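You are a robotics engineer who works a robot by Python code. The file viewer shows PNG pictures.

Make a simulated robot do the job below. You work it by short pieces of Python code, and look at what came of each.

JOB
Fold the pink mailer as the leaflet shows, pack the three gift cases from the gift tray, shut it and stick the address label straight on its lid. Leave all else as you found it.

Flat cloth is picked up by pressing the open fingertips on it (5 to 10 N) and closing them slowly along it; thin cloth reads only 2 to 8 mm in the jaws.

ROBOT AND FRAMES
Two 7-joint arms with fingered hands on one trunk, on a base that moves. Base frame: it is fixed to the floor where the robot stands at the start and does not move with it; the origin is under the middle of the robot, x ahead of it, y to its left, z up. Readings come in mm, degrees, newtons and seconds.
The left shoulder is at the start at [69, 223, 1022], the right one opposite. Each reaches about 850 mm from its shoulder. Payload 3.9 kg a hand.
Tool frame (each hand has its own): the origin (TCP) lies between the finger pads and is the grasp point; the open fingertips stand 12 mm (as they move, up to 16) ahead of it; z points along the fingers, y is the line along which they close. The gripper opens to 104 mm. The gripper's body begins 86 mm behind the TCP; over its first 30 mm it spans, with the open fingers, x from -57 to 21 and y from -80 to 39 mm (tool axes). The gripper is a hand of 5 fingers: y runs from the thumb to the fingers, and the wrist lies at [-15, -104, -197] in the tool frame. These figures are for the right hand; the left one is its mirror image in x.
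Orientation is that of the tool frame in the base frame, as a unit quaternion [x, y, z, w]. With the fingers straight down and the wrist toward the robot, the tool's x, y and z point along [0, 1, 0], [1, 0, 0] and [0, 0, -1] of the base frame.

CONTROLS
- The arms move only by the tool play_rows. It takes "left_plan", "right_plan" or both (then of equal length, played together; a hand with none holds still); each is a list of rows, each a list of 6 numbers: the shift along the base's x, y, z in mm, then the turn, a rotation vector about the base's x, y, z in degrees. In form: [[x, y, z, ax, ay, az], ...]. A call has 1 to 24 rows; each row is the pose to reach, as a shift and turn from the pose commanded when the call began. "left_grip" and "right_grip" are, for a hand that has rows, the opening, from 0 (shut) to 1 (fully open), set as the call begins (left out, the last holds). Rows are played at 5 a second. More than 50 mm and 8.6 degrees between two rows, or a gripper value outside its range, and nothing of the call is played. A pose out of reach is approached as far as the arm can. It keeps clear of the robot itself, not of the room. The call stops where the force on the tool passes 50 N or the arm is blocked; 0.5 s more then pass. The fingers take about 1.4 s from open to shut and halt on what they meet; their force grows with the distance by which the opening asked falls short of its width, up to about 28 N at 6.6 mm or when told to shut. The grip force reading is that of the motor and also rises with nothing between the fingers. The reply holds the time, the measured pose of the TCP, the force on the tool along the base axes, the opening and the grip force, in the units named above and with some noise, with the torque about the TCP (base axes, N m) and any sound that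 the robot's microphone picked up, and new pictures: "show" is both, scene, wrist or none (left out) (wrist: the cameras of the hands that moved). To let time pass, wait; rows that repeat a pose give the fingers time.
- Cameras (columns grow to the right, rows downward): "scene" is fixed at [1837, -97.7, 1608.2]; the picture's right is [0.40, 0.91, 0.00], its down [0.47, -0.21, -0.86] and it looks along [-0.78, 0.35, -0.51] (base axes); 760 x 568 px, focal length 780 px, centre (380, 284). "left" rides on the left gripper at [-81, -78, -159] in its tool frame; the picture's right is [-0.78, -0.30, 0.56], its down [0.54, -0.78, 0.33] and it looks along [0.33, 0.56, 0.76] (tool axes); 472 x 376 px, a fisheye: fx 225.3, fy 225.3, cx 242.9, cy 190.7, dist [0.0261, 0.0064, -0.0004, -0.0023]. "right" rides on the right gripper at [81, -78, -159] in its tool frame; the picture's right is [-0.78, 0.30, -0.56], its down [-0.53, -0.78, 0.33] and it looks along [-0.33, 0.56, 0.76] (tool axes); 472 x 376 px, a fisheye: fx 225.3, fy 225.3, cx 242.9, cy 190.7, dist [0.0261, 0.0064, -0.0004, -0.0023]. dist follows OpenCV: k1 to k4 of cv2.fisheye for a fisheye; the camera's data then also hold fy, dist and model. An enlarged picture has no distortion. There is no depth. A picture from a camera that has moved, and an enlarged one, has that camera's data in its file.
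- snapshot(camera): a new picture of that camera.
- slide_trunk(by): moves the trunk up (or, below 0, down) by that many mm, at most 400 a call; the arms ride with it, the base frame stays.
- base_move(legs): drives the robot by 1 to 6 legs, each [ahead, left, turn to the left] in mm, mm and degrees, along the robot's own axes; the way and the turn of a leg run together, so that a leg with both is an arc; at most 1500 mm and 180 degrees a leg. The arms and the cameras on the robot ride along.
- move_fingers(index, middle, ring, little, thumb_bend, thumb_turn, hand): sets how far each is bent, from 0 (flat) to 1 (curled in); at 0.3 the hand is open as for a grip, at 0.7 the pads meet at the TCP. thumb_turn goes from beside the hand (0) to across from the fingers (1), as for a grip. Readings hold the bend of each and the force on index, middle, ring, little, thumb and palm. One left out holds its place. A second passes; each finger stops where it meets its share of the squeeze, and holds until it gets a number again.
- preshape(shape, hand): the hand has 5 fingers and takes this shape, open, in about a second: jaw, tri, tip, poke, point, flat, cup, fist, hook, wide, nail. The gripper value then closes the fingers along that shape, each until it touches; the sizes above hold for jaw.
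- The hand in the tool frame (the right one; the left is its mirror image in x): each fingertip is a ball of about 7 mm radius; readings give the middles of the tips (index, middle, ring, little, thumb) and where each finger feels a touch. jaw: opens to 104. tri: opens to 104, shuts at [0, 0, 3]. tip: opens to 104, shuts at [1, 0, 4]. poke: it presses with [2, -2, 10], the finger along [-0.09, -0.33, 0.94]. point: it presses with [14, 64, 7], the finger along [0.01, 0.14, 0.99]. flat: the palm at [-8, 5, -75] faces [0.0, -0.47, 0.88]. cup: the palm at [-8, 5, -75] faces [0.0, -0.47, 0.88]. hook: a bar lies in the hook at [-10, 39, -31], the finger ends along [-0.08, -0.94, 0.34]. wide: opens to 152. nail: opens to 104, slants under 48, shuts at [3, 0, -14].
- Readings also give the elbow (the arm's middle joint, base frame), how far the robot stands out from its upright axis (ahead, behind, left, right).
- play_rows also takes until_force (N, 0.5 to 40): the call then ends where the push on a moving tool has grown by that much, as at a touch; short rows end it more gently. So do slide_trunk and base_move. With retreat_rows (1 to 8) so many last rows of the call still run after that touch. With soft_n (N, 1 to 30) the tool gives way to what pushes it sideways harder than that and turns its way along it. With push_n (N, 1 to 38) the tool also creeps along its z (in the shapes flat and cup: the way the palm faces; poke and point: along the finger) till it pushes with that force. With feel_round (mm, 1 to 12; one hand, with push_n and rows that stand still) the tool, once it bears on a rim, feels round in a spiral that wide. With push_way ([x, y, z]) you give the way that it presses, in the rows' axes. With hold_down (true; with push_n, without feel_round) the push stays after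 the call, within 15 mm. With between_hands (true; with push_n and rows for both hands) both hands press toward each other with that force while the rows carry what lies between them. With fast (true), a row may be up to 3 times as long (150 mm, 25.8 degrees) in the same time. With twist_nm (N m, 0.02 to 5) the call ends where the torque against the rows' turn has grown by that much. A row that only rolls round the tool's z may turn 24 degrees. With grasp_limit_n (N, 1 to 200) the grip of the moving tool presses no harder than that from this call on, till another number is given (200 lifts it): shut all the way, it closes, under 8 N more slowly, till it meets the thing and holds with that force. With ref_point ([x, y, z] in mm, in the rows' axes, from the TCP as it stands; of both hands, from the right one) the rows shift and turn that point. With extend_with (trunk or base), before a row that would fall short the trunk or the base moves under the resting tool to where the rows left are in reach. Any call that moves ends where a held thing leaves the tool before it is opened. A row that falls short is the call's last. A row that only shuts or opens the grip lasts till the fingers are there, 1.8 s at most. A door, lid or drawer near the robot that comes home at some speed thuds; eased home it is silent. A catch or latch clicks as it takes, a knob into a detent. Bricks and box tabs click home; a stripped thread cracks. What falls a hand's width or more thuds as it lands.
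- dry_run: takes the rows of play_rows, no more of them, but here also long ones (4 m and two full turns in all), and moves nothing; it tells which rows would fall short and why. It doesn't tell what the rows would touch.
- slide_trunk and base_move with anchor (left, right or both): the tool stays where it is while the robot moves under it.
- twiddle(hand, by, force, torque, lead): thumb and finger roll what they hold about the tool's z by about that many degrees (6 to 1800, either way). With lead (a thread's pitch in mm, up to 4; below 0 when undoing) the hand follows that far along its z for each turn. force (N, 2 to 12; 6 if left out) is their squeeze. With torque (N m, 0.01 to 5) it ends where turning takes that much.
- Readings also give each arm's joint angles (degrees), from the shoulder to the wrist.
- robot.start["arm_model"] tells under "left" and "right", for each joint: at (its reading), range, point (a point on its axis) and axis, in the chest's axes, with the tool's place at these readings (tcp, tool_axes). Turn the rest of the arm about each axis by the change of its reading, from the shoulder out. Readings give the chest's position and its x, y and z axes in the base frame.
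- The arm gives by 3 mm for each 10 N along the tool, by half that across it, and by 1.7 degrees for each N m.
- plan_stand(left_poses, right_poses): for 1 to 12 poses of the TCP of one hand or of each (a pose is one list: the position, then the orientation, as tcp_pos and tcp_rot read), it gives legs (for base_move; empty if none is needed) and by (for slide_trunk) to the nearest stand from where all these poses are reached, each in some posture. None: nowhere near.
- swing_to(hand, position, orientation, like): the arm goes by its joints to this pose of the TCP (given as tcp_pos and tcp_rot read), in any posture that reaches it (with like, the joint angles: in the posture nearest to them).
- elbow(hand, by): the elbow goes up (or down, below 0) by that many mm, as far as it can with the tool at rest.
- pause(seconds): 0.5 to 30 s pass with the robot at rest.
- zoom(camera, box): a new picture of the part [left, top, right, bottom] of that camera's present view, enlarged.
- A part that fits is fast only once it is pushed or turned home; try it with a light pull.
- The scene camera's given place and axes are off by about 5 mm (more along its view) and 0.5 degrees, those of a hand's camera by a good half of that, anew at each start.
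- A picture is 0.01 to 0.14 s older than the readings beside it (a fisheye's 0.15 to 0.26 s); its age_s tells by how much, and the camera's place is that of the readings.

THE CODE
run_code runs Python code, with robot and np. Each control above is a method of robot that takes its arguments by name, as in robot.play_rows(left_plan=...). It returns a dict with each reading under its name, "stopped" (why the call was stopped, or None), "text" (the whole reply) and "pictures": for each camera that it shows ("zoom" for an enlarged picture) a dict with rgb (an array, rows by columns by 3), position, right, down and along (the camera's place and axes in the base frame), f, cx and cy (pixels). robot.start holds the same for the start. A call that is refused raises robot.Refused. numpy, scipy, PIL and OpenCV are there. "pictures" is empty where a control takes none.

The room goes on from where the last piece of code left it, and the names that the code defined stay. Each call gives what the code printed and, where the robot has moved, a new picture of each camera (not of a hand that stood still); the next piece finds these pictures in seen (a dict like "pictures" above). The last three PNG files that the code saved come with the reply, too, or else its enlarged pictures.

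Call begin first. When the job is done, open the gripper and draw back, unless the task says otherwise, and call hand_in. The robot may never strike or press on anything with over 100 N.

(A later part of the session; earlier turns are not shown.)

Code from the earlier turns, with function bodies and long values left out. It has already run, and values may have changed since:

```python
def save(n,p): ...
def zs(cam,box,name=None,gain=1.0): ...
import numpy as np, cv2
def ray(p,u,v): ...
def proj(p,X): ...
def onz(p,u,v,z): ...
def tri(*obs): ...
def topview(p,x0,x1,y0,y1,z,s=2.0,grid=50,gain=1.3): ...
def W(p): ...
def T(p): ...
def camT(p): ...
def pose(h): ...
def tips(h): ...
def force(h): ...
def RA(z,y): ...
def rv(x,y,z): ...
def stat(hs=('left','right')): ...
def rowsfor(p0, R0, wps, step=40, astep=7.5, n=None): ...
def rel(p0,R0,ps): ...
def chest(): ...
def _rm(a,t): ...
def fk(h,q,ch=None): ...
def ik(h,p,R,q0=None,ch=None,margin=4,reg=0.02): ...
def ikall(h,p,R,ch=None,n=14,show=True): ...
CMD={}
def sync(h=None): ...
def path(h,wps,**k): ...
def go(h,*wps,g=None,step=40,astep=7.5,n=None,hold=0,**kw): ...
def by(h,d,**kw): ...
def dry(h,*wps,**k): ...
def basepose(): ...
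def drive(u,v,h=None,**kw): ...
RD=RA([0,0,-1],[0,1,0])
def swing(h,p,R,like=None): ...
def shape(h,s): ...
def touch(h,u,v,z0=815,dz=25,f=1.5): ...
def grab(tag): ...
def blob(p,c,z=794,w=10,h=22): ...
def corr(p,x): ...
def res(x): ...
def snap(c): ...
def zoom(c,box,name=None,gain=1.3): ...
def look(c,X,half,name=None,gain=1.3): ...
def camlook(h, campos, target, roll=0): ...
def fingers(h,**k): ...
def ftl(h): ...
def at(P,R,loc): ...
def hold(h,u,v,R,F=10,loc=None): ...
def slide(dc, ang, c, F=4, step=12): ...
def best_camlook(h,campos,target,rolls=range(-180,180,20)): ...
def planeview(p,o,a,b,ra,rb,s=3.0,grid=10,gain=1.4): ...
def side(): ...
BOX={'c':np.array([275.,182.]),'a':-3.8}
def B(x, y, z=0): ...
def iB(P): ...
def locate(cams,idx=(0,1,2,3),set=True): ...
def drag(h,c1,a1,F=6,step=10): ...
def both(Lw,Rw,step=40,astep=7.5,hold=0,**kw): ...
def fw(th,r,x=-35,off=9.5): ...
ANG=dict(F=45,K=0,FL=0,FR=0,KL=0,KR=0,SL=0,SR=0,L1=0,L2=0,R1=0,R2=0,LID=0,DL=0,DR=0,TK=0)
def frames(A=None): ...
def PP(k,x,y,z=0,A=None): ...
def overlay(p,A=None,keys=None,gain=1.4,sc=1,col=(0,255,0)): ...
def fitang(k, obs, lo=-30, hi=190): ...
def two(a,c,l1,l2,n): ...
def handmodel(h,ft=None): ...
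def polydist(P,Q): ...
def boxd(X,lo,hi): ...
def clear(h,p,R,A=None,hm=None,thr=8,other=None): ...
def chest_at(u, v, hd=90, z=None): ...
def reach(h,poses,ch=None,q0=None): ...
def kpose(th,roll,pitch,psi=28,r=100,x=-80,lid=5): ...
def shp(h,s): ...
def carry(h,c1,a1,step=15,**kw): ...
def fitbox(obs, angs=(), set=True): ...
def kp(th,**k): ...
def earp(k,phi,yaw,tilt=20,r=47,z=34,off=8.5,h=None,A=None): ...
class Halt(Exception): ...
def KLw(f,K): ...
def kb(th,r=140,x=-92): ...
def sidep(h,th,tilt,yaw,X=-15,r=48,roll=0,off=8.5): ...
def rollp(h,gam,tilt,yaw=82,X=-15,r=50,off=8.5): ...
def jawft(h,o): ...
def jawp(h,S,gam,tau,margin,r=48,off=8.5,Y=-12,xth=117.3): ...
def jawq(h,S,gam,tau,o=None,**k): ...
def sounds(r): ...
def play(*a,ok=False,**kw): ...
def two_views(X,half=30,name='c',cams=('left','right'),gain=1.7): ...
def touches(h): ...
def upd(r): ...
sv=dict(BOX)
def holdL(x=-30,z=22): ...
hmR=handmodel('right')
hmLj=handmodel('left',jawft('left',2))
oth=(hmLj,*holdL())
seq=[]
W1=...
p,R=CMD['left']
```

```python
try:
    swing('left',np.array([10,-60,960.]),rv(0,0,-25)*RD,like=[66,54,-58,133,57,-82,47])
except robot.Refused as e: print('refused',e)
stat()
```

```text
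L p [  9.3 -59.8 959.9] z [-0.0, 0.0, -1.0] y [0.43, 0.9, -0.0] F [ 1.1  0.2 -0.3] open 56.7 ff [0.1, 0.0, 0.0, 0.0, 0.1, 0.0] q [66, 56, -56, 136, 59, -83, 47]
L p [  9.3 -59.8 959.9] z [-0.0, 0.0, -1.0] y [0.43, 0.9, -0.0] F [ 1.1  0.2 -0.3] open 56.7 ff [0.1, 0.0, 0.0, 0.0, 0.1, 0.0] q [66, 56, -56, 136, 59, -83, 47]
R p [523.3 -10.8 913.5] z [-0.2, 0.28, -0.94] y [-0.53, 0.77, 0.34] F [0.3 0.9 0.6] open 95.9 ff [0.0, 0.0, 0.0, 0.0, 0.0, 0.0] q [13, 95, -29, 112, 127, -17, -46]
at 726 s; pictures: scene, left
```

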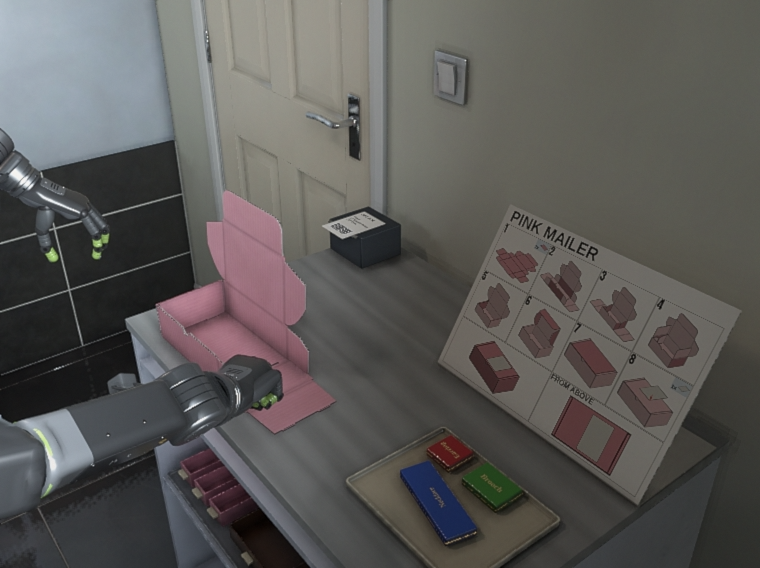

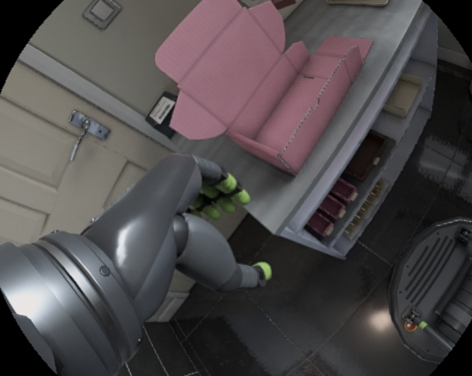

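```python
sync()
hm=handmodel('left',jawft('left',42))
print(clear('left',*holdL(-27,22),hm=hm))
go('left',(np.array([90,0,925.]),rv(0,0,-10)*RD),holdL(-27,110),g=0.4)
go('left',holdL(-27,85),quiet=True)
save('ov',np.hstack([overlay(snap('left'),sc=1.5),overlay(snap('right'),sc=1.5)]))
go('left',holdL(-27,22),step=12,until_force=6)
z=look('scene',B(-27,-60,40),80,'z1',gain=1.5)
```

```text
{}
L p [178.3  39.  902.4] z [0.0, -0.0, -1.0] y [-0.05, 1.0, -0.0] F [-1.4  0.5  0.2] open 41.9 ff [0.1, 0.1, 0.0, 0.0, 0.0, 0.0] q [69, 13, -70, 103, 31, -100, 76]
   left joints allow a turn about the tool's z of: [210.0, -110.0]
L p [181.   40.  811.8] z [0.0, -0.0, -1.0] y [-0.05, 1.0, -0.0] F [ 0.1 -0.3 -0.2] open 41.9 ff [0.0, 0.0, 0.0, 0.0, 0.1, 0.0] q [61, 14, -76, 98, 23, -91, 78]
   left joints allow a turn about the tool's z of: [170.0, -130.0]
at 732 s; pictures: scene, left, ov.png, z1.png
```

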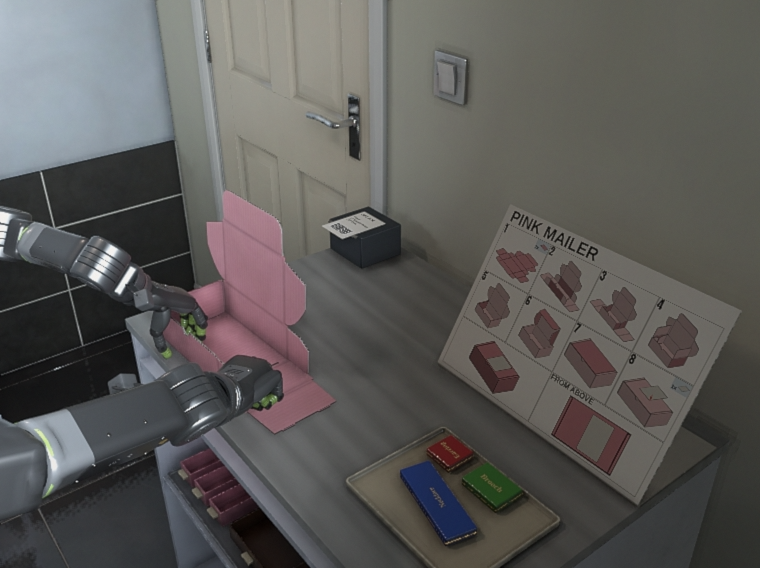

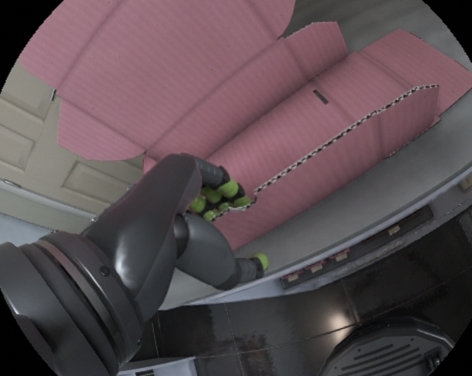

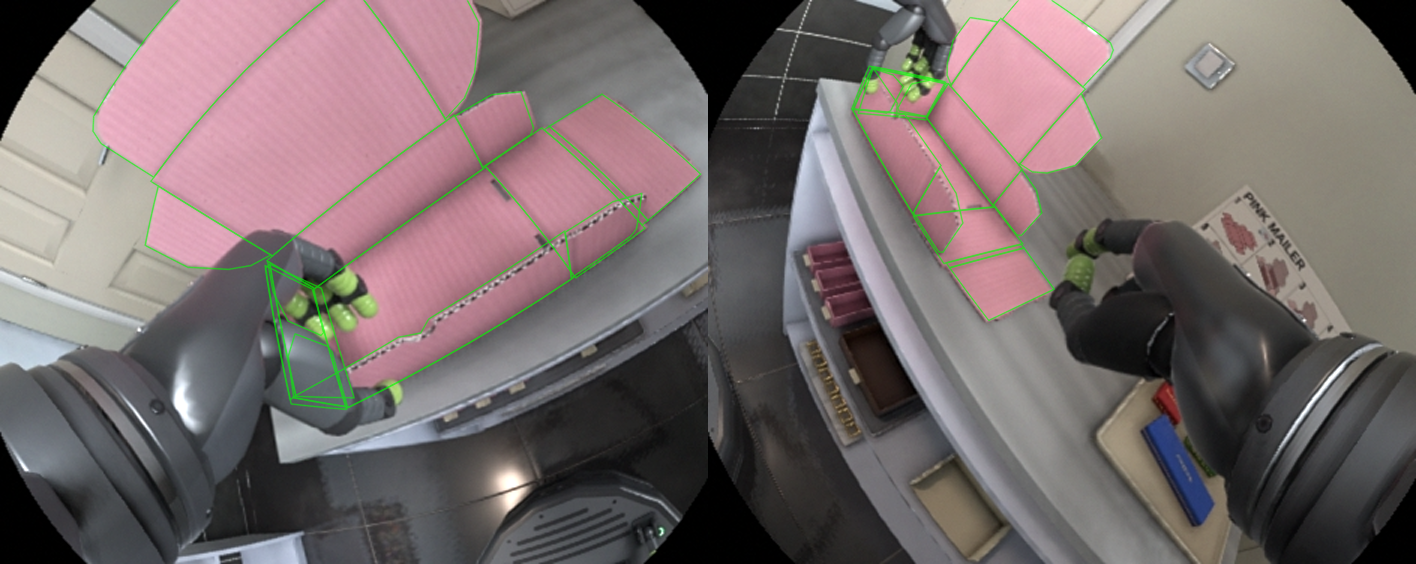

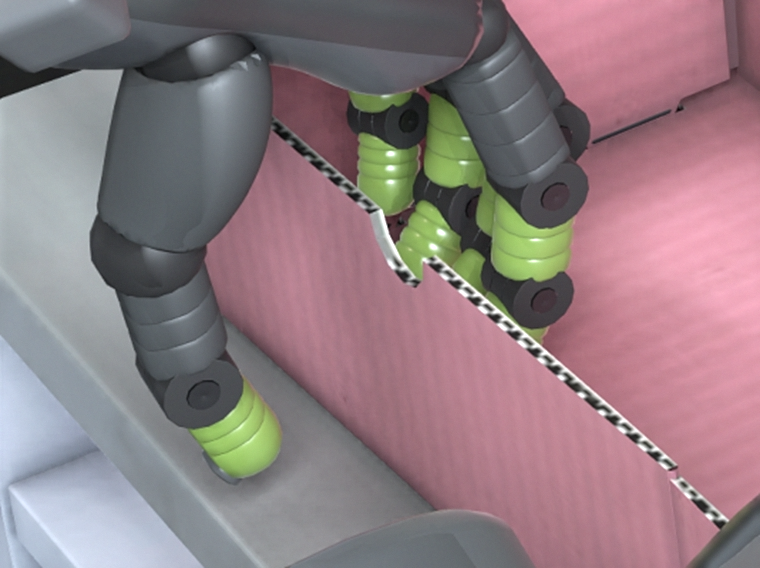

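```python
go('left',holdL(-27,22),g=0,hold=5,grasp_limit_n=20)
print(ftl('left'))
save('ov0',np.hstack([overlay(snap('left'),sc=1.5),overlay(snap('right'),sc=1.5)]))
carry('left',np.array([215,125.]),-40)
save('ov',np.hstack([overlay(snap('left'),sc=1.5),overlay(snap('right'),sc=1.5)]))
```

```text
L p [181.5  39.7 811.9] z [0.0, -0.0, -1.0] y [-0.05, 1.0, -0.0] F [1.7 0.1 0.6] open 0.3 ff [10.5, 4.5, 2.2, 0.0, 17.2, 0.0] q [61, 14, -76, 98, 23, -91, 78]
   left joints allow a turn about the tool's z of: [170.0, -130.0]
[[ -5.4   5.9   4. ]
 [ 10.7   4.6   3. ]
 [ 27.    3.4  -0.4]
 [ 42.3   2.9 -12.2]
 [ -1.3  -7.2   1.7]]
L p [151.8  93.3 813.2] z [0.01, -0.0, -1.0] y [0.64, 0.77, 0.0] F [ 0.3 -0.3 -0.2] open 0.3 ff [12.1, 4.4, 1.9, 0.5, 19.0, 0.1] q [68, 25, -77, 87, 52, -56, 24]
   left joints allow a turn about the tool's z of: [90.0, -140.0]
at 739 s; pictures: scene, left, ov0.png, ov.png
```

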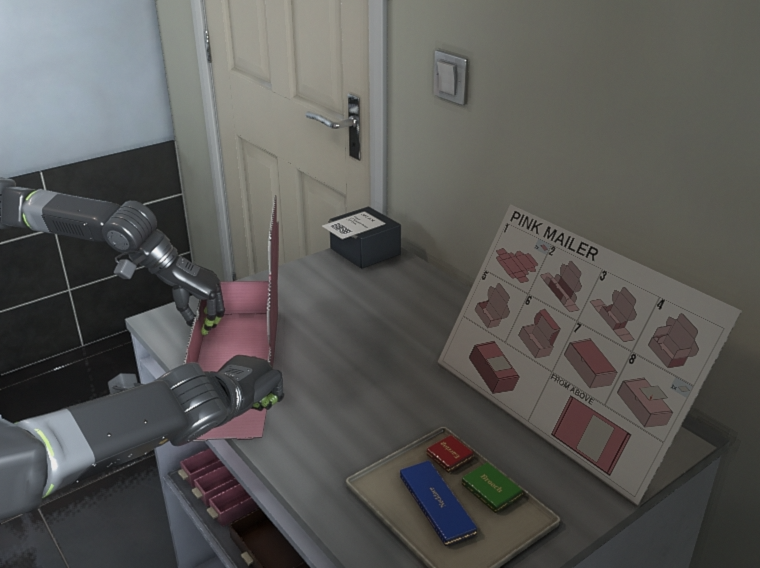

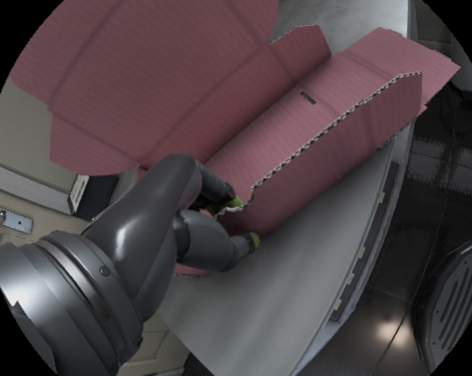

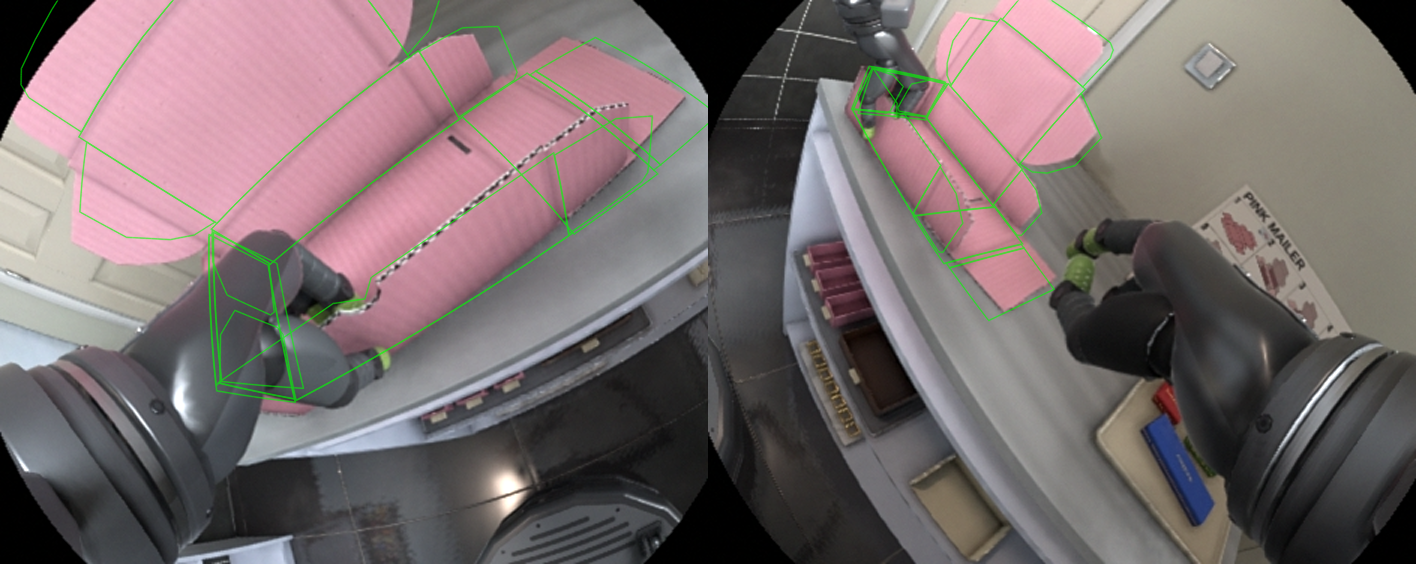

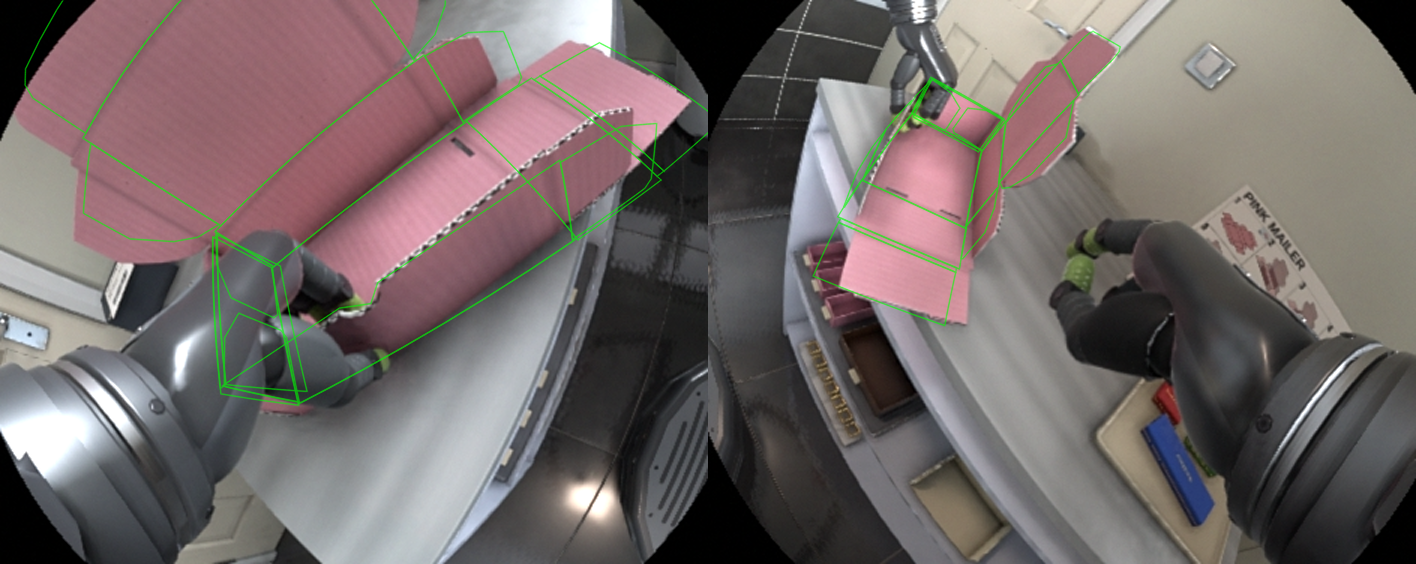

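```python
zr=look('right',B(160,0,10),115,'zr')
zl=look('left',B(150,0,20),110,'zl')
```

```text
at 739 s; pictures: zr.png, zl.png
```

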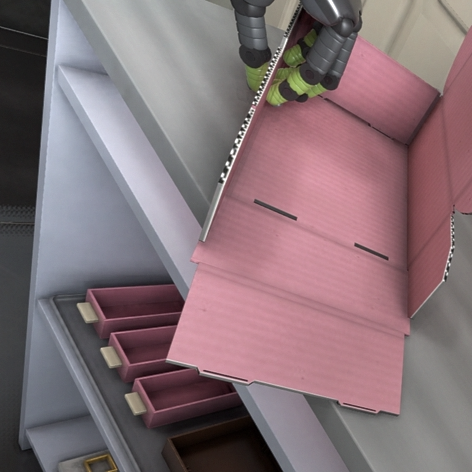

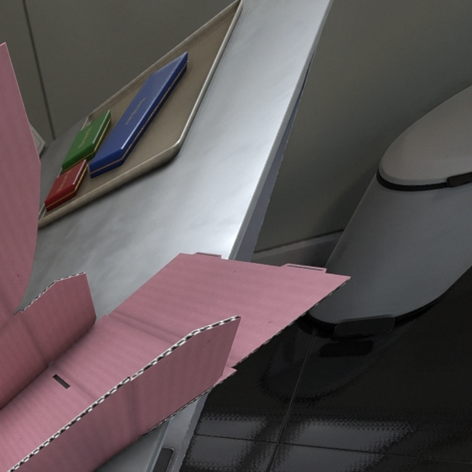

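```python
fitbox([(zr,275,210,'B',101,-35),(zr,371,251,'B',101,35),(zr,166,359,'R2',61,68),(zr,400,413,'R2',-61,68),(zl,350,277,'R2',61,68),(zl,180,254,'R2',-61,68),(zl,61,381,'B',101,35),(zl,240,317,'FR',-7,62),(zl,83,272,'KR',-50,62)],angs=('F','K'),set=False)
fitbox([(zr,275,210,'B',101,-35),(zr,371,251,'B',101,35),(zr,166,359,'R2',61,68),(zr,400,413,'R2',-61,68),(zl,350,277,'R2',61,68),(zl,180,254,'R2',-61,68),(zl,61,381,'B',101,35)])
save('ov',np.hstack([overlay(zl,sc=1.5),overlay(zr,sc=1.5)]))
```

```text
fit [211.1 121.9 -32.4 -71.6  78.5] res [ -2.3   0.5  -0.5  -1.5   9.2  10.3   9.1   1.3  10.9 -12.1   0.6  -5.6   4.5  -2.   -8.5  46.9  -0.5  -3.7]
fit [210.3 129.4 -34.6] res [ 2.1 -3.3  2.  -3.3  3.6 -3.2  3.5 -3.1  5.4 -0.9  1.6 -2.8  0.7 -0.4]
at 739 s; pictures: ov.png
```

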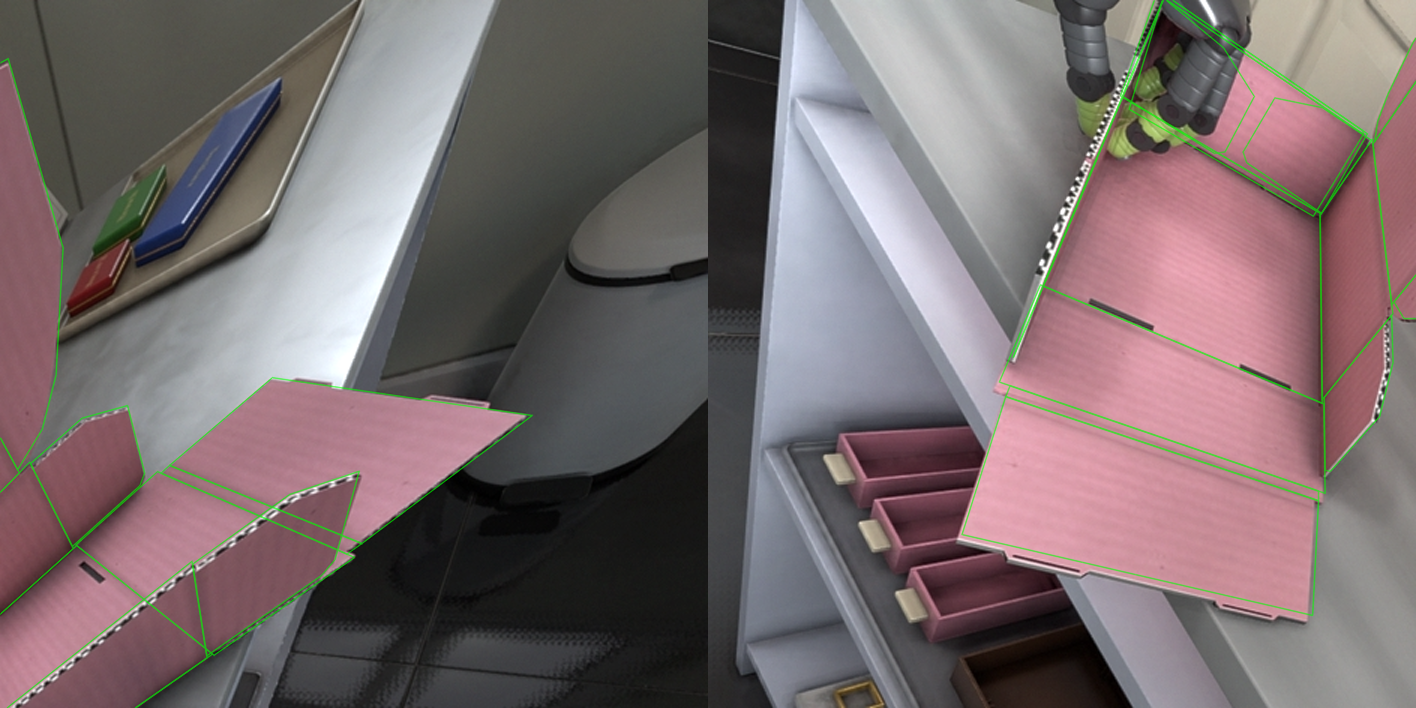

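```python
carry('left',np.array([215,123.]),-40)
hmR=handmodel('right')
w0=earp('FR',-25,45); 
Wp=[(np.array([470,-40,905.]),rv(0,0,25)*rv(20,0,0)*RD),(np.array([380,-85,870.]),rv(0,0,12)*rv(20,0,0)*RD),(w0[0]+[5,-5,15],w0[1]),w0]
for w in Wp: print(w[0].round(),clear('right',*w,hm=hmR))
reach('right',Wp)
r=dry('right',*Wp)
```

```text
L p [152.7  92.7 813.7] z [0.0, -0.0, -1.0] y [0.71, 0.71, 0.0] F [ 0.1 -0.2 -0.8] open 0.3 ff [11.7, 3.8, 1.7, 0.0, 17.0, 0.0] q [68, 25, -77, 86, 58, -54, 16]
   left joints allow a turn about the tool's z of: [90.0, -150.0]
[470. -40. 905.] {}
[380. -85. 870.] {}
[ 289. -103.  822.] {}
[284. -98. 807.] {}
   [-17, 115, -15, 130, 146, 17, -49] 0.0 0.0 elbow [ 689. -359. 1262.]
   [-53, 134, 6, 140, 158, 57, -41] 23.0 3.9 elbow [ 621. -222. 1258.]
   [-62, 143, 14, 140, 160, 61, -34] 43.6 15.6 elbow [ 582. -176. 1237.]
   [-62, 143, 14, 140, 160, 60, -34] 51.8 16.0 elbow [ 582. -176. 1237.]
right hand would fall short: row 5, 6, 7, 8 (row 5: joint 4 at its end (1 is at the shoulder); short by 12.0 mm and 2.0 degrees; another posture of the arm reaches the last pose; with extend_with the robot looks for a place from which the rows are in reach)
at 740 s; pictures: scene, left
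```

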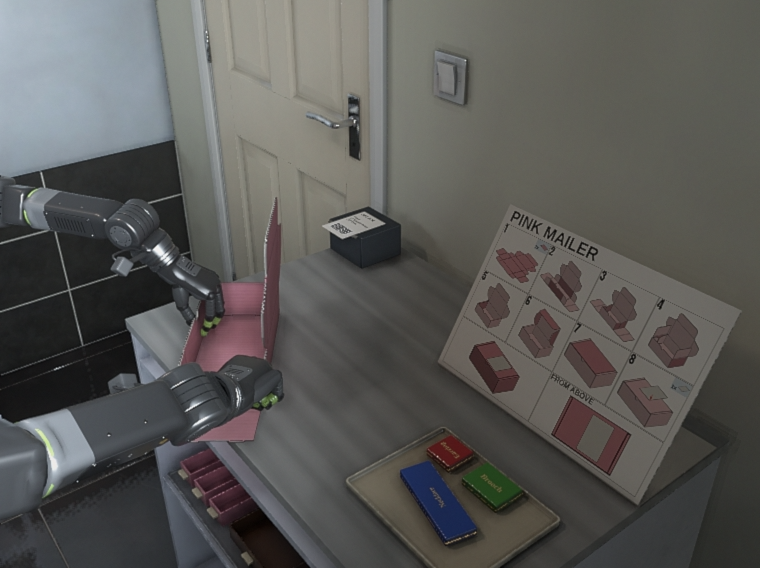

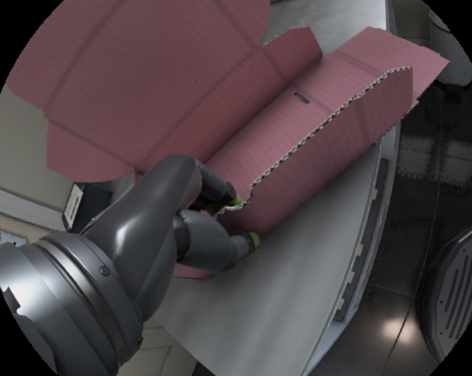

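```python
JSEQ=[(52,50,35,72),(70,52,35,72),(80,53,35,72),(89,58,33,72),(90,75,28,63),(90,90,22,56),(90,105,16,52),(90,120,10,48),(90,135,5,42),(90,148,0,35),(90,158,-2,28),(90,166,-3,22),(90,173,-4,16),(90,180,-5,10)]
seq=[earp('FR',-25,45)]+[earp('FR',phi,yaw) for phi,yaw in[(0,45),(45,60),(90,80),(135,92)]]+[earp('KR',phi,85,25,z=27) for phi in[-15,45,132]]
seq+=[sidep('right',th,t,y,r=52)[0] for th,t,y in [(-10,72,70),(20,66,70),(50,50,74),(90,35,80)]]+[rollp('right',90,20)[0]]
seq+=[jawq('right',*j)[0] for j in JSEQ[::4]+JSEQ[-1:]]
for b in[(120,-520),(160,-540)]:
    ch=chest_at(*b); print(b); reach('left',[CMD['left']],ch); reach('right',seq,ch,q0=[30,40,-60,120,0,-75,60])
```

```text
(120, -520)
   [72, 11, -75, 62, 64, -51, 4] 0.0 0.0 elbow [-146. -186. 1028.]
   [25, 50, -56, 131, -7, -69, 68] 0.0 0.0 elbow [ 583. -400.  938.]
   [25, 53, -54, 130, -5, -66, 68] 0.0 0.0 elbow [ 595. -403.  951.]
   [33, 63, -57, 120, 12, -38, 56] 0.0 0.0 elbow [ 627. -398. 1006.]
   [48, 61, -65, 101, 71, -21, -7] 0.0 0.0 elbow [ 621. -361. 1024.]
   [48, 51, -56, 88, 97, -34, -41] 0.0 0.0 elbow [ 588. -330.  993.]
   [40, 50, -39, 69, 115, -42, -68] 0.0 0.0 elbow [ 588. -348.  976.]
   [35, 55, -42, 83, 111, -33, -59] 0.0 0.0 elbow [ 606. -374.  983.]
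   [43, 48, -49, 81, 101, -31, -49] 0.0 0.0 elbow [ 578. -336.  973.]
   [5, 14, 14, 56, 142, -69, -133] 0.0 0.0 elbow [ 427. -464.  829.]
   [-5, 18, 12, 83, 138, -50, -118] 0.0 0.0 elbow [ 452. -518.  837.]
   [-6, 46, -5, 104, 134, -21, -92] 0.0 0.0 elbow [ 578. -508.  916.]
   [18, 47, -16, 106, 79, -35, -29] 0.0 0.0 elbow [ 580. -415.  929.]
   [35, 38, -27, 97, 63, -52, -18] 0.0 0.0 elbow [ 538. -338.  927.]
   [17, 39, -4, 100, 91, -53, -49] 0.0 0.0 elbow [ 551. -412.  902.]
   [33, 30, -17, 92, 74, -56, -38] 0.0 0.0 elbow [ 503. -334.  904.]
   [46, 27, -29, 84, 59, -72, -26] 0.0 0.0 elbow [ 484. -280.  934.]
   [49, 26, -33, 81, 56, -78, -24] 0.0 0.0 elbow [ 478. -267.  944.]
   [49, 26, -33, 81, 56, -78, -23] 0.0 0.0 elbow [ 478. -267.  944.]
(160, -540)
   [72, 14, -73, 59, 68, -51, -4] 0.0 0.0 elbow [-121. -208. 1029.]
   [29, 41, -58, 127, -8, -74, 65] 0.0 0.0 elbow [ 584. -391.  913.]
   [29, 44, -56, 126, -5, -70, 65] 0.0 0.0 elbow [ 598. -394.  924.]
   [37, 54, -58, 117, 13, -44, 53] 0.0 0.0 elbow [ 640. -389.  977.]
   [58, 55, -76, 98, 60, -20, 9] 0.0 0.0 elbow [ 643. -344. 1028.]
   [54, 46, -64, 85, 93, -31, -35] 0.0 0.0 elbow [ 607. -319.  997.]
   [45, 47, -46, 69, 112, -38, -64] 0.0 0.0 elbow [ 614. -346.  976.]
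   [42, 52, -50, 82, 106, -30, -53] 0.0 0.0 elbow [ 632. -367.  983.]
   [49, 44, -56, 78, 96, -28, -43] 0.0 0.0 elbow [ 599. -327.  976.]
   [28, 41, -77, 57, 54, 71, 4] 0.0 0.0 elbow [ 584. -399.  909.]
   [29, 56, -74, 83, 62, 55, -6] 0.0 0.0 elbow [ 645. -421.  967.]
   [37, 68, -70, 104, 74, 25, -13] 0.0 0.0 elbow [ 680. -427. 1029.]
   [48, 60, -60, 105, 64, -13, 2] 0.0 0.0 elbow [ 658. -377. 1021.]
   [59, 46, -66, 93, 66, -32, 0] 0.0 0.0 elbow [ 607. -306. 1014.]
   [33, 54, -36, 99, 103, -30, -47] 0.0 0.0 elbow [ 641. -396.  974.]
   [48, 39, -46, 88, 82, -37, -29] 0.0 0.0 elbow [ 581. -317.  966.]
   [61, 32, -56, 79, 70, -57, -16] 0.0 0.0 elbow [ 543. -264.  995.]
   [63, 29, -59, 75, 69, -64, -15] 0.0 0.0 elbow [ 530. -251. 1004.]
   [64, 29, -60, 74, 69, -64, -15] 0.0 0.0 elbow [ 529. -250. 1004.]
at 740 s; pictures: none, as the robot has not moved
```

```python
pl=CMD['left']
drive(160,-530,anchor='left'); print(basepose()); stat(); sync()
print(pl[0], pose('left')[0])
go('left',pl,quiet=True)
pp=(np.array([400,-110,880.]),rv(0,0,12)*rv(20,0,0)*RD)
swing('right',*pp,like=[29,45,-58,127,0,-70,60])
sync('right')
w0=earp('FR',-25,45)
go('right',(w0[0]+[15,-15,20],w0[1]),w0)
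save('ov',np.hstack([overlay(snap('left'),sc=1.5),overlay(snap('right'),sc=1.5)]))
```

```text
base [ 161.9 -532.6   89.7] None [685.0, 387.0, 364.0, 617.0]
(np.float64(161.867864827295), np.float64(-532.5891139858687), 89.7)
L p [153.   91.9 813.4] z [0.0, -0.0, -1.0] y [0.71, 0.71, 0.0] F [-0.   0.2  0.1] open 0.3 ff [13.1, 3.6, 0.7, 0.0, 17.3, 0.0] q [72, 15, -75, 60, 70, -50, -2]
R p [522.8 -89.8 911.2] z [-0.2, 0.28, -0.94] y [-0.53, 0.77, 0.34] F [-0.8  0.4  0.2] open 95.9 ff [0.1, 0.1, 0.0, 0.0, 0.1, 0.0] q [13, 95, -29, 113, 126, -17, -46]
[152.9  90.6 813.5] [153.   91.9 813.4]
R p [ 400.8 -110.6  880. ] z [-0.07, 0.33, -0.94] y [-0.19, 0.92, 0.34] F [0.3 0.5 0. ] open 95.9 ff [0.0, 0.0, 0.1, 0.1, 0.0, 0.0] q [22, 71, -40, 137, 15, -54, 61]
R p [ 283.8 -100.6  806.1] z [-0.03, 0.34, -0.94] y [-0.09, 0.94, 0.34] F [0.  0.6 0.9] open 95.9 ff [0.0, 0.0, 0.1, 0.0, 0.0, 0.1] q [23, 38, -54, 128, -10, -74, 61]
   right joints allow a turn about the tool's z of: [80.0, -300.0]
at 747 s; pictures: scene, right, ov.png
```

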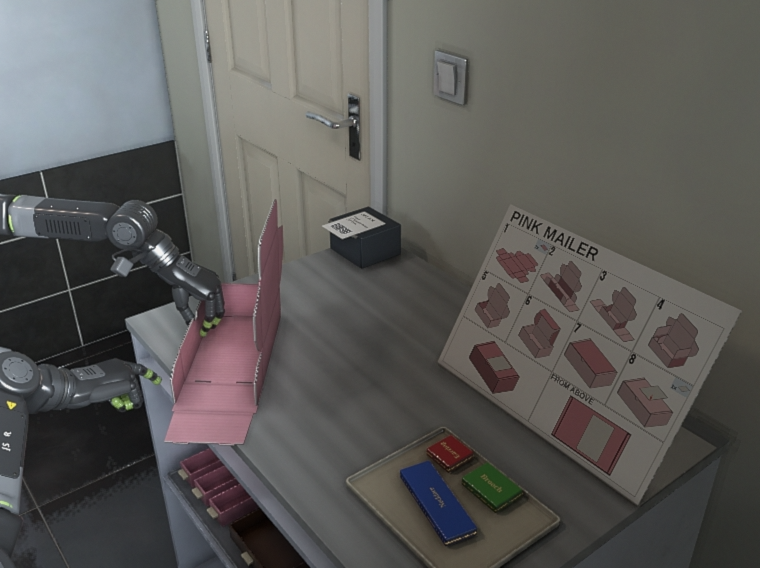

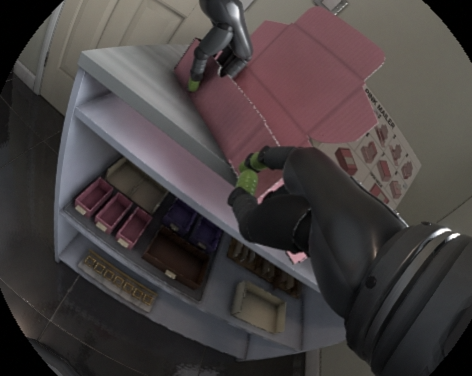

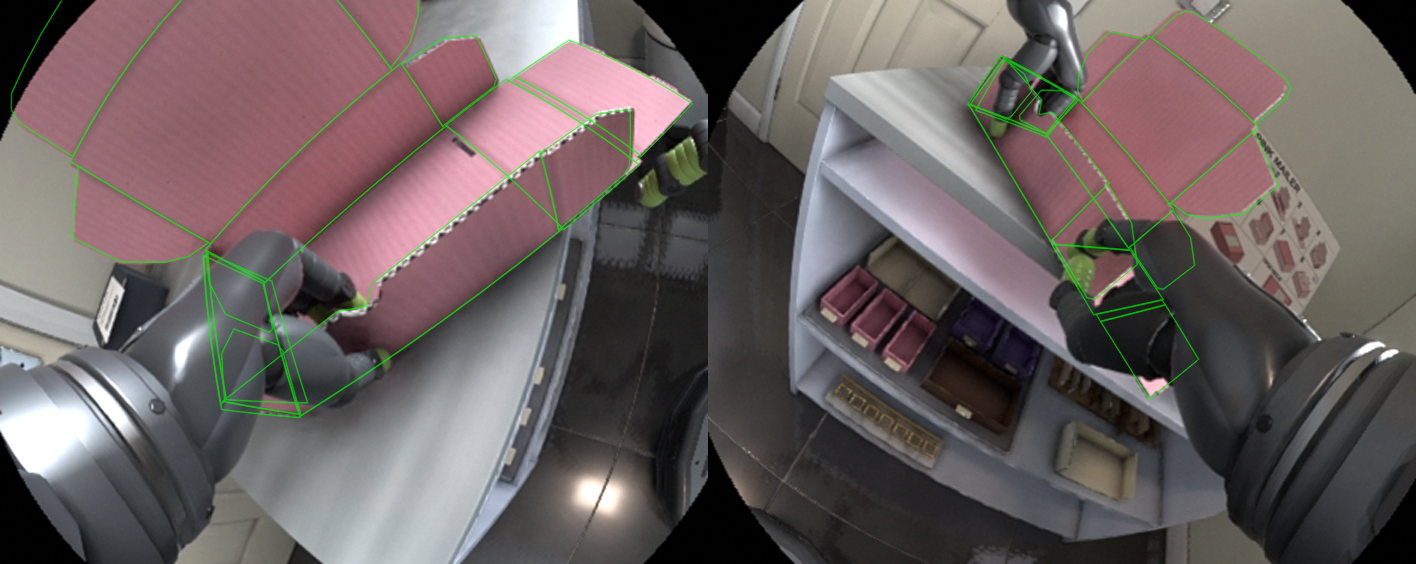

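```python
def yawF(phi): return float(np.interp(phi,[0,45,90,135],[45,60,80,92]))
ph=[-10,0,15,30,45,60,75,90]
go('right',*[earp('FR',f,yawF(f)) for f in ph],step=14)
save('a',np.hstack([overlay(snap('left'),A={**ANG,'FR':90},sc=1.5),overlay(snap('scene'),A={**ANG,'FR':90},sc=2)[400:964,200:900]]))
go('right',*[earp('FR',f,yawF(f)) for f in [105,120,133]],step=14,hold=2)
save('b',np.hstack([overlay(snap('left'),A={**ANG,'FR':133},sc=1.5),overlay(snap('scene'),A={**ANG,'FR':133},sc=2)[400:964,200:900]]))
go('right',*[earp('FR',f,85) for f in [115,95,75,60]],step=14)
save('c',np.hstack([overlay(snap('left'),A={**ANG,'FR':90},sc=1.5),overlay(snap('scene'),A={**ANG,'FR':90},sc=2)[400:964,200:900]]))
```

```text
R p [338.7   1.6 804.3] z [-0.22, 0.26, -0.94] y [-0.61, 0.72, 0.34] F [ 0.  -0.4  0.4] open 0.1 ff [1.2, 0.0, 0.0, 0.0, 0.1, 0.0] q [56, 56, -75, 99, 58, -21, 10]
   right joints allow a turn about the tool's z of: [130.0, 0.0]
R p [322.   29.1 804.9] z [-0.28, 0.22, -0.94] y [-0.72, 0.59, 0.35] F [13.9 -5.4  1.1] open 96.1 ff [7.4, 0.0, 7.9, 0.0, 0.1, 0.1] q [64, 50, -81, 87, 104, -21, -37]
   right joints allow a turn about the tool's z of: [0.0, -140.0]
R p [352.4 -16.4 804.1] z [-0.25, 0.24, -0.94] y [-0.67, 0.66, 0.35] F [ 0.4 -0.3  0.8] open 0.0 ff [0.6, 0.0, 0.0, 0.1, 0.0, 0.0] q [69, 60, -93, 100, 78, -12, -6]
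   right joints allow a turn about the tool's z of: [0.0, 0.0]
at 755 s; pictures: scene, right, a.png, b.png, c.png
```

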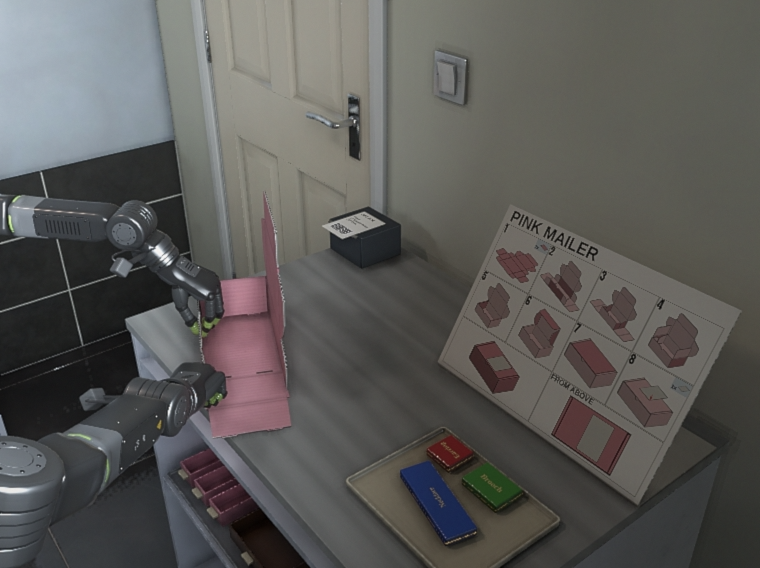

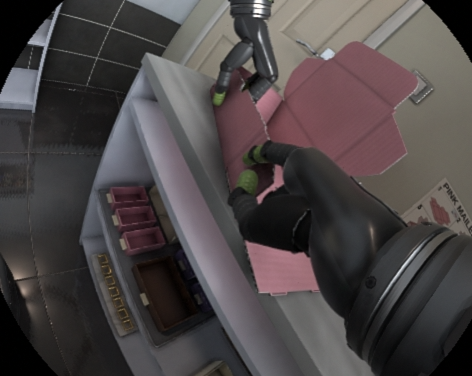

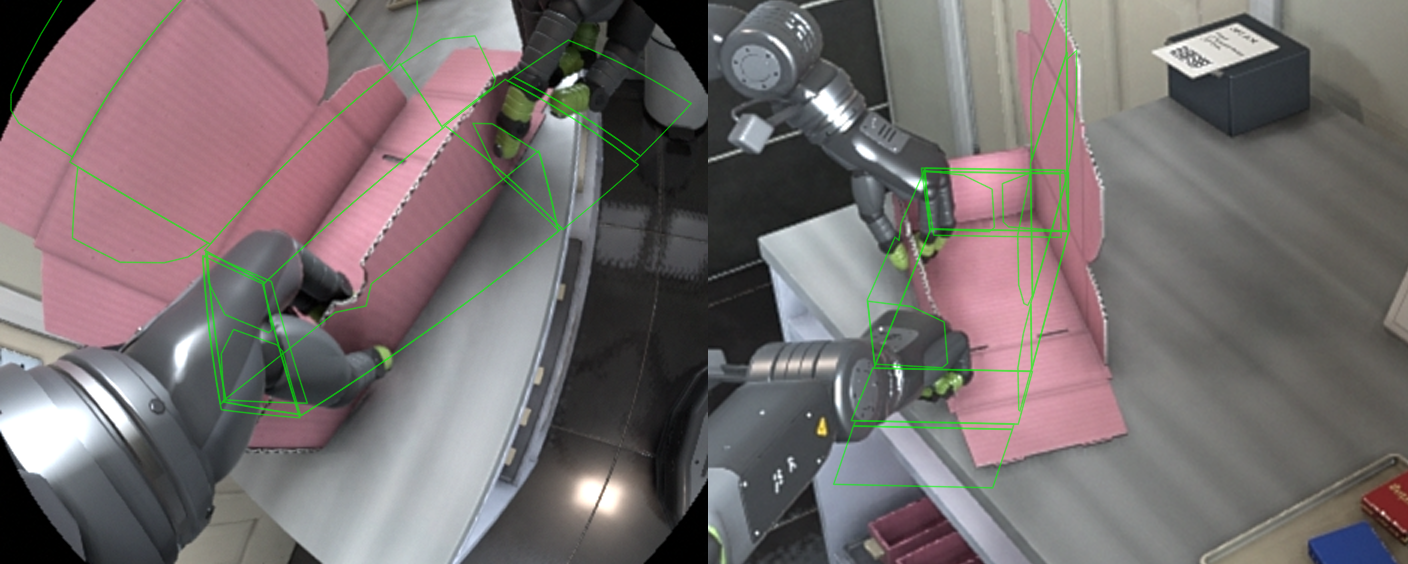

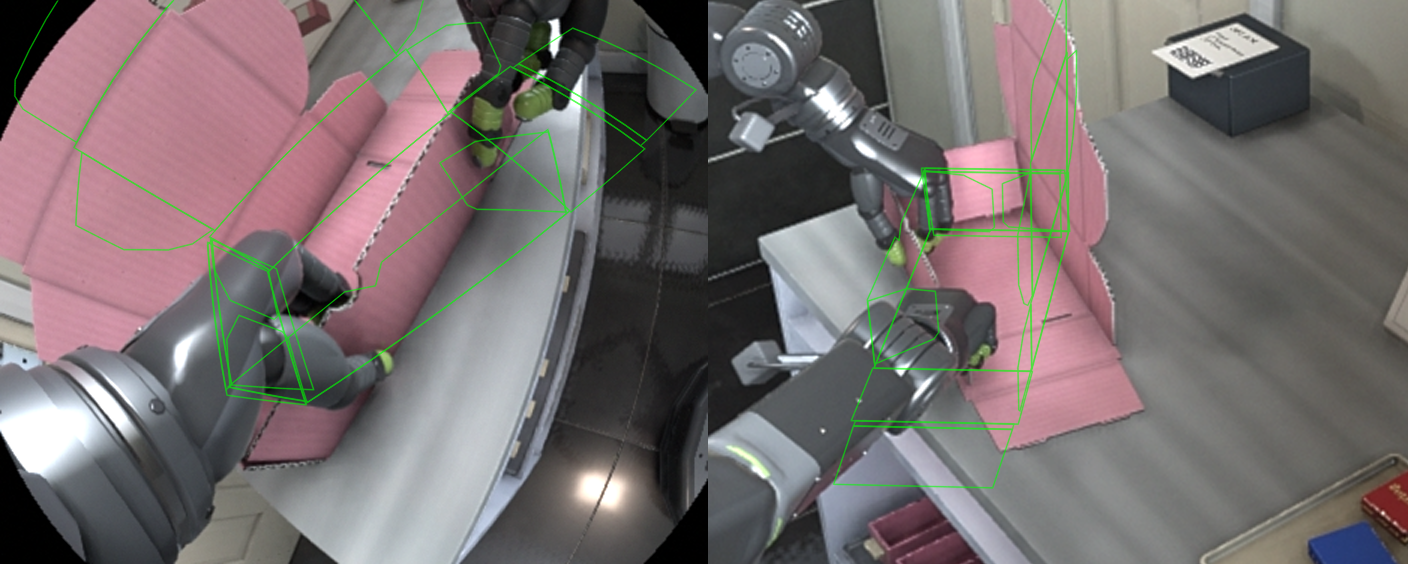

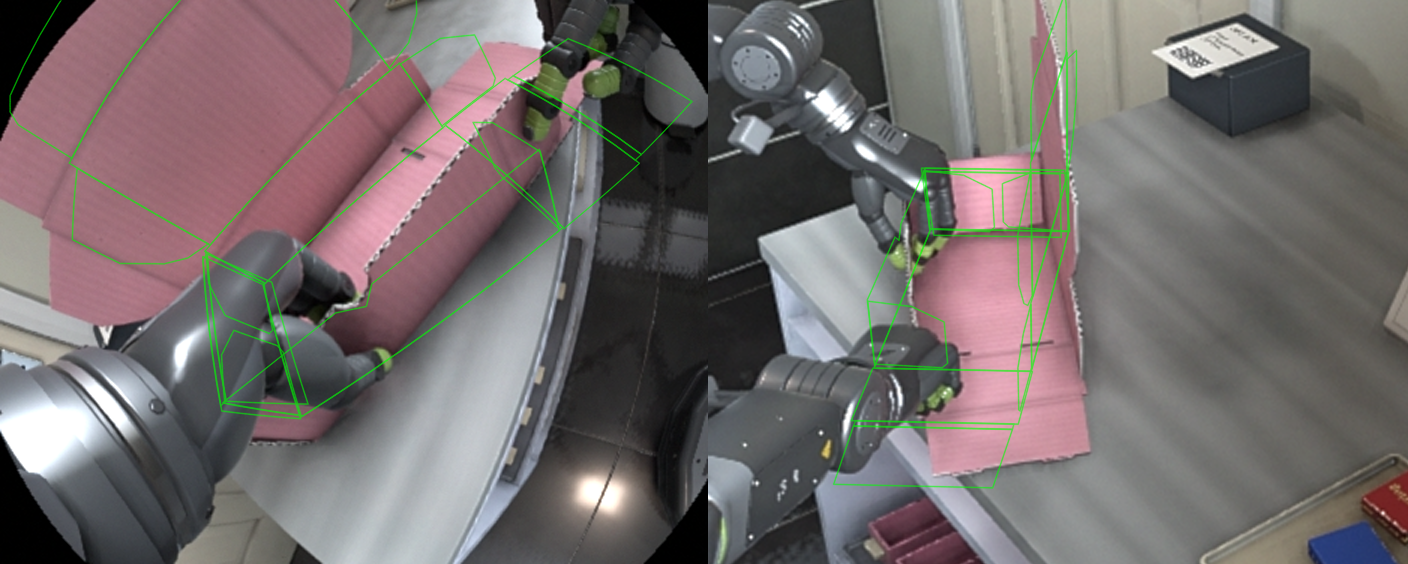

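```python
go('right',earp('FR',30,70),earp('FR',0,55),earp('FR',-20,45),step=20)
p,R=CMD['right']
go('right',(np.array([400,-70,880.]),rv(0,0,22)*rv(20,0,0)*RD),(np.array([500,-40,900.]),rv(0,0,35)*rv(20,0,0)*RD))
save('c',np.hstack([overlay(snap('left'),sc=1.5),overlay(snap('right'),sc=1.5)]))
stat()
```

```text
R p [288.  -94.4 807.3] z [-0.03, 0.34, -0.94] y [-0.08, 0.94, 0.34] F [-1.  -0.1 -0.1] open 96.1 ff [0.0, 0.0, 0.0, 0.1, 0.1, 0.1] q [27, 41, -57, 127, -8, -74, 64]
   right joints allow a turn about the tool's z of: [80.0, -300.0]
R p [500.1 -40.8 901.2] z [-0.2, 0.28, -0.94] y [-0.54, 0.77, 0.34] F [0.8 0.6 0.1] open 96.1 ff [0.0, 0.0, 0.1, 0.1, 0.0, 0.0] q [48, 81, -57, 105, 104, -26, -28]
   right joints allow a turn about the tool's z of: [0.0, -160.0]
L p [154.4  90.  814.8] z [0.0, -0.0, -1.0] y [0.71, 0.7, 0.0] F [-1.2  0.1  0. ] open 0.0 ff [9.8, 6.0, 1.1, 0.1, 16.7, 0.0] q [72, 15, -75, 61, 69, -50, -2]
R p [500.1 -40.8 901.2] z [-0.2, 0.28, -0.94] y [-0.54, 0.77, 0.34] F [0.8 0.6 0.1] open 96.1 ff [0.0, 0.0, 0.1, 0.1, 0.0, 0.0] q [48, 81, -57, 105, 104, -26, -28]
   right joints allow a turn about the tool's z of: [0.0, -160.0]
at 760 s; pictures: scene, right, c.png
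```

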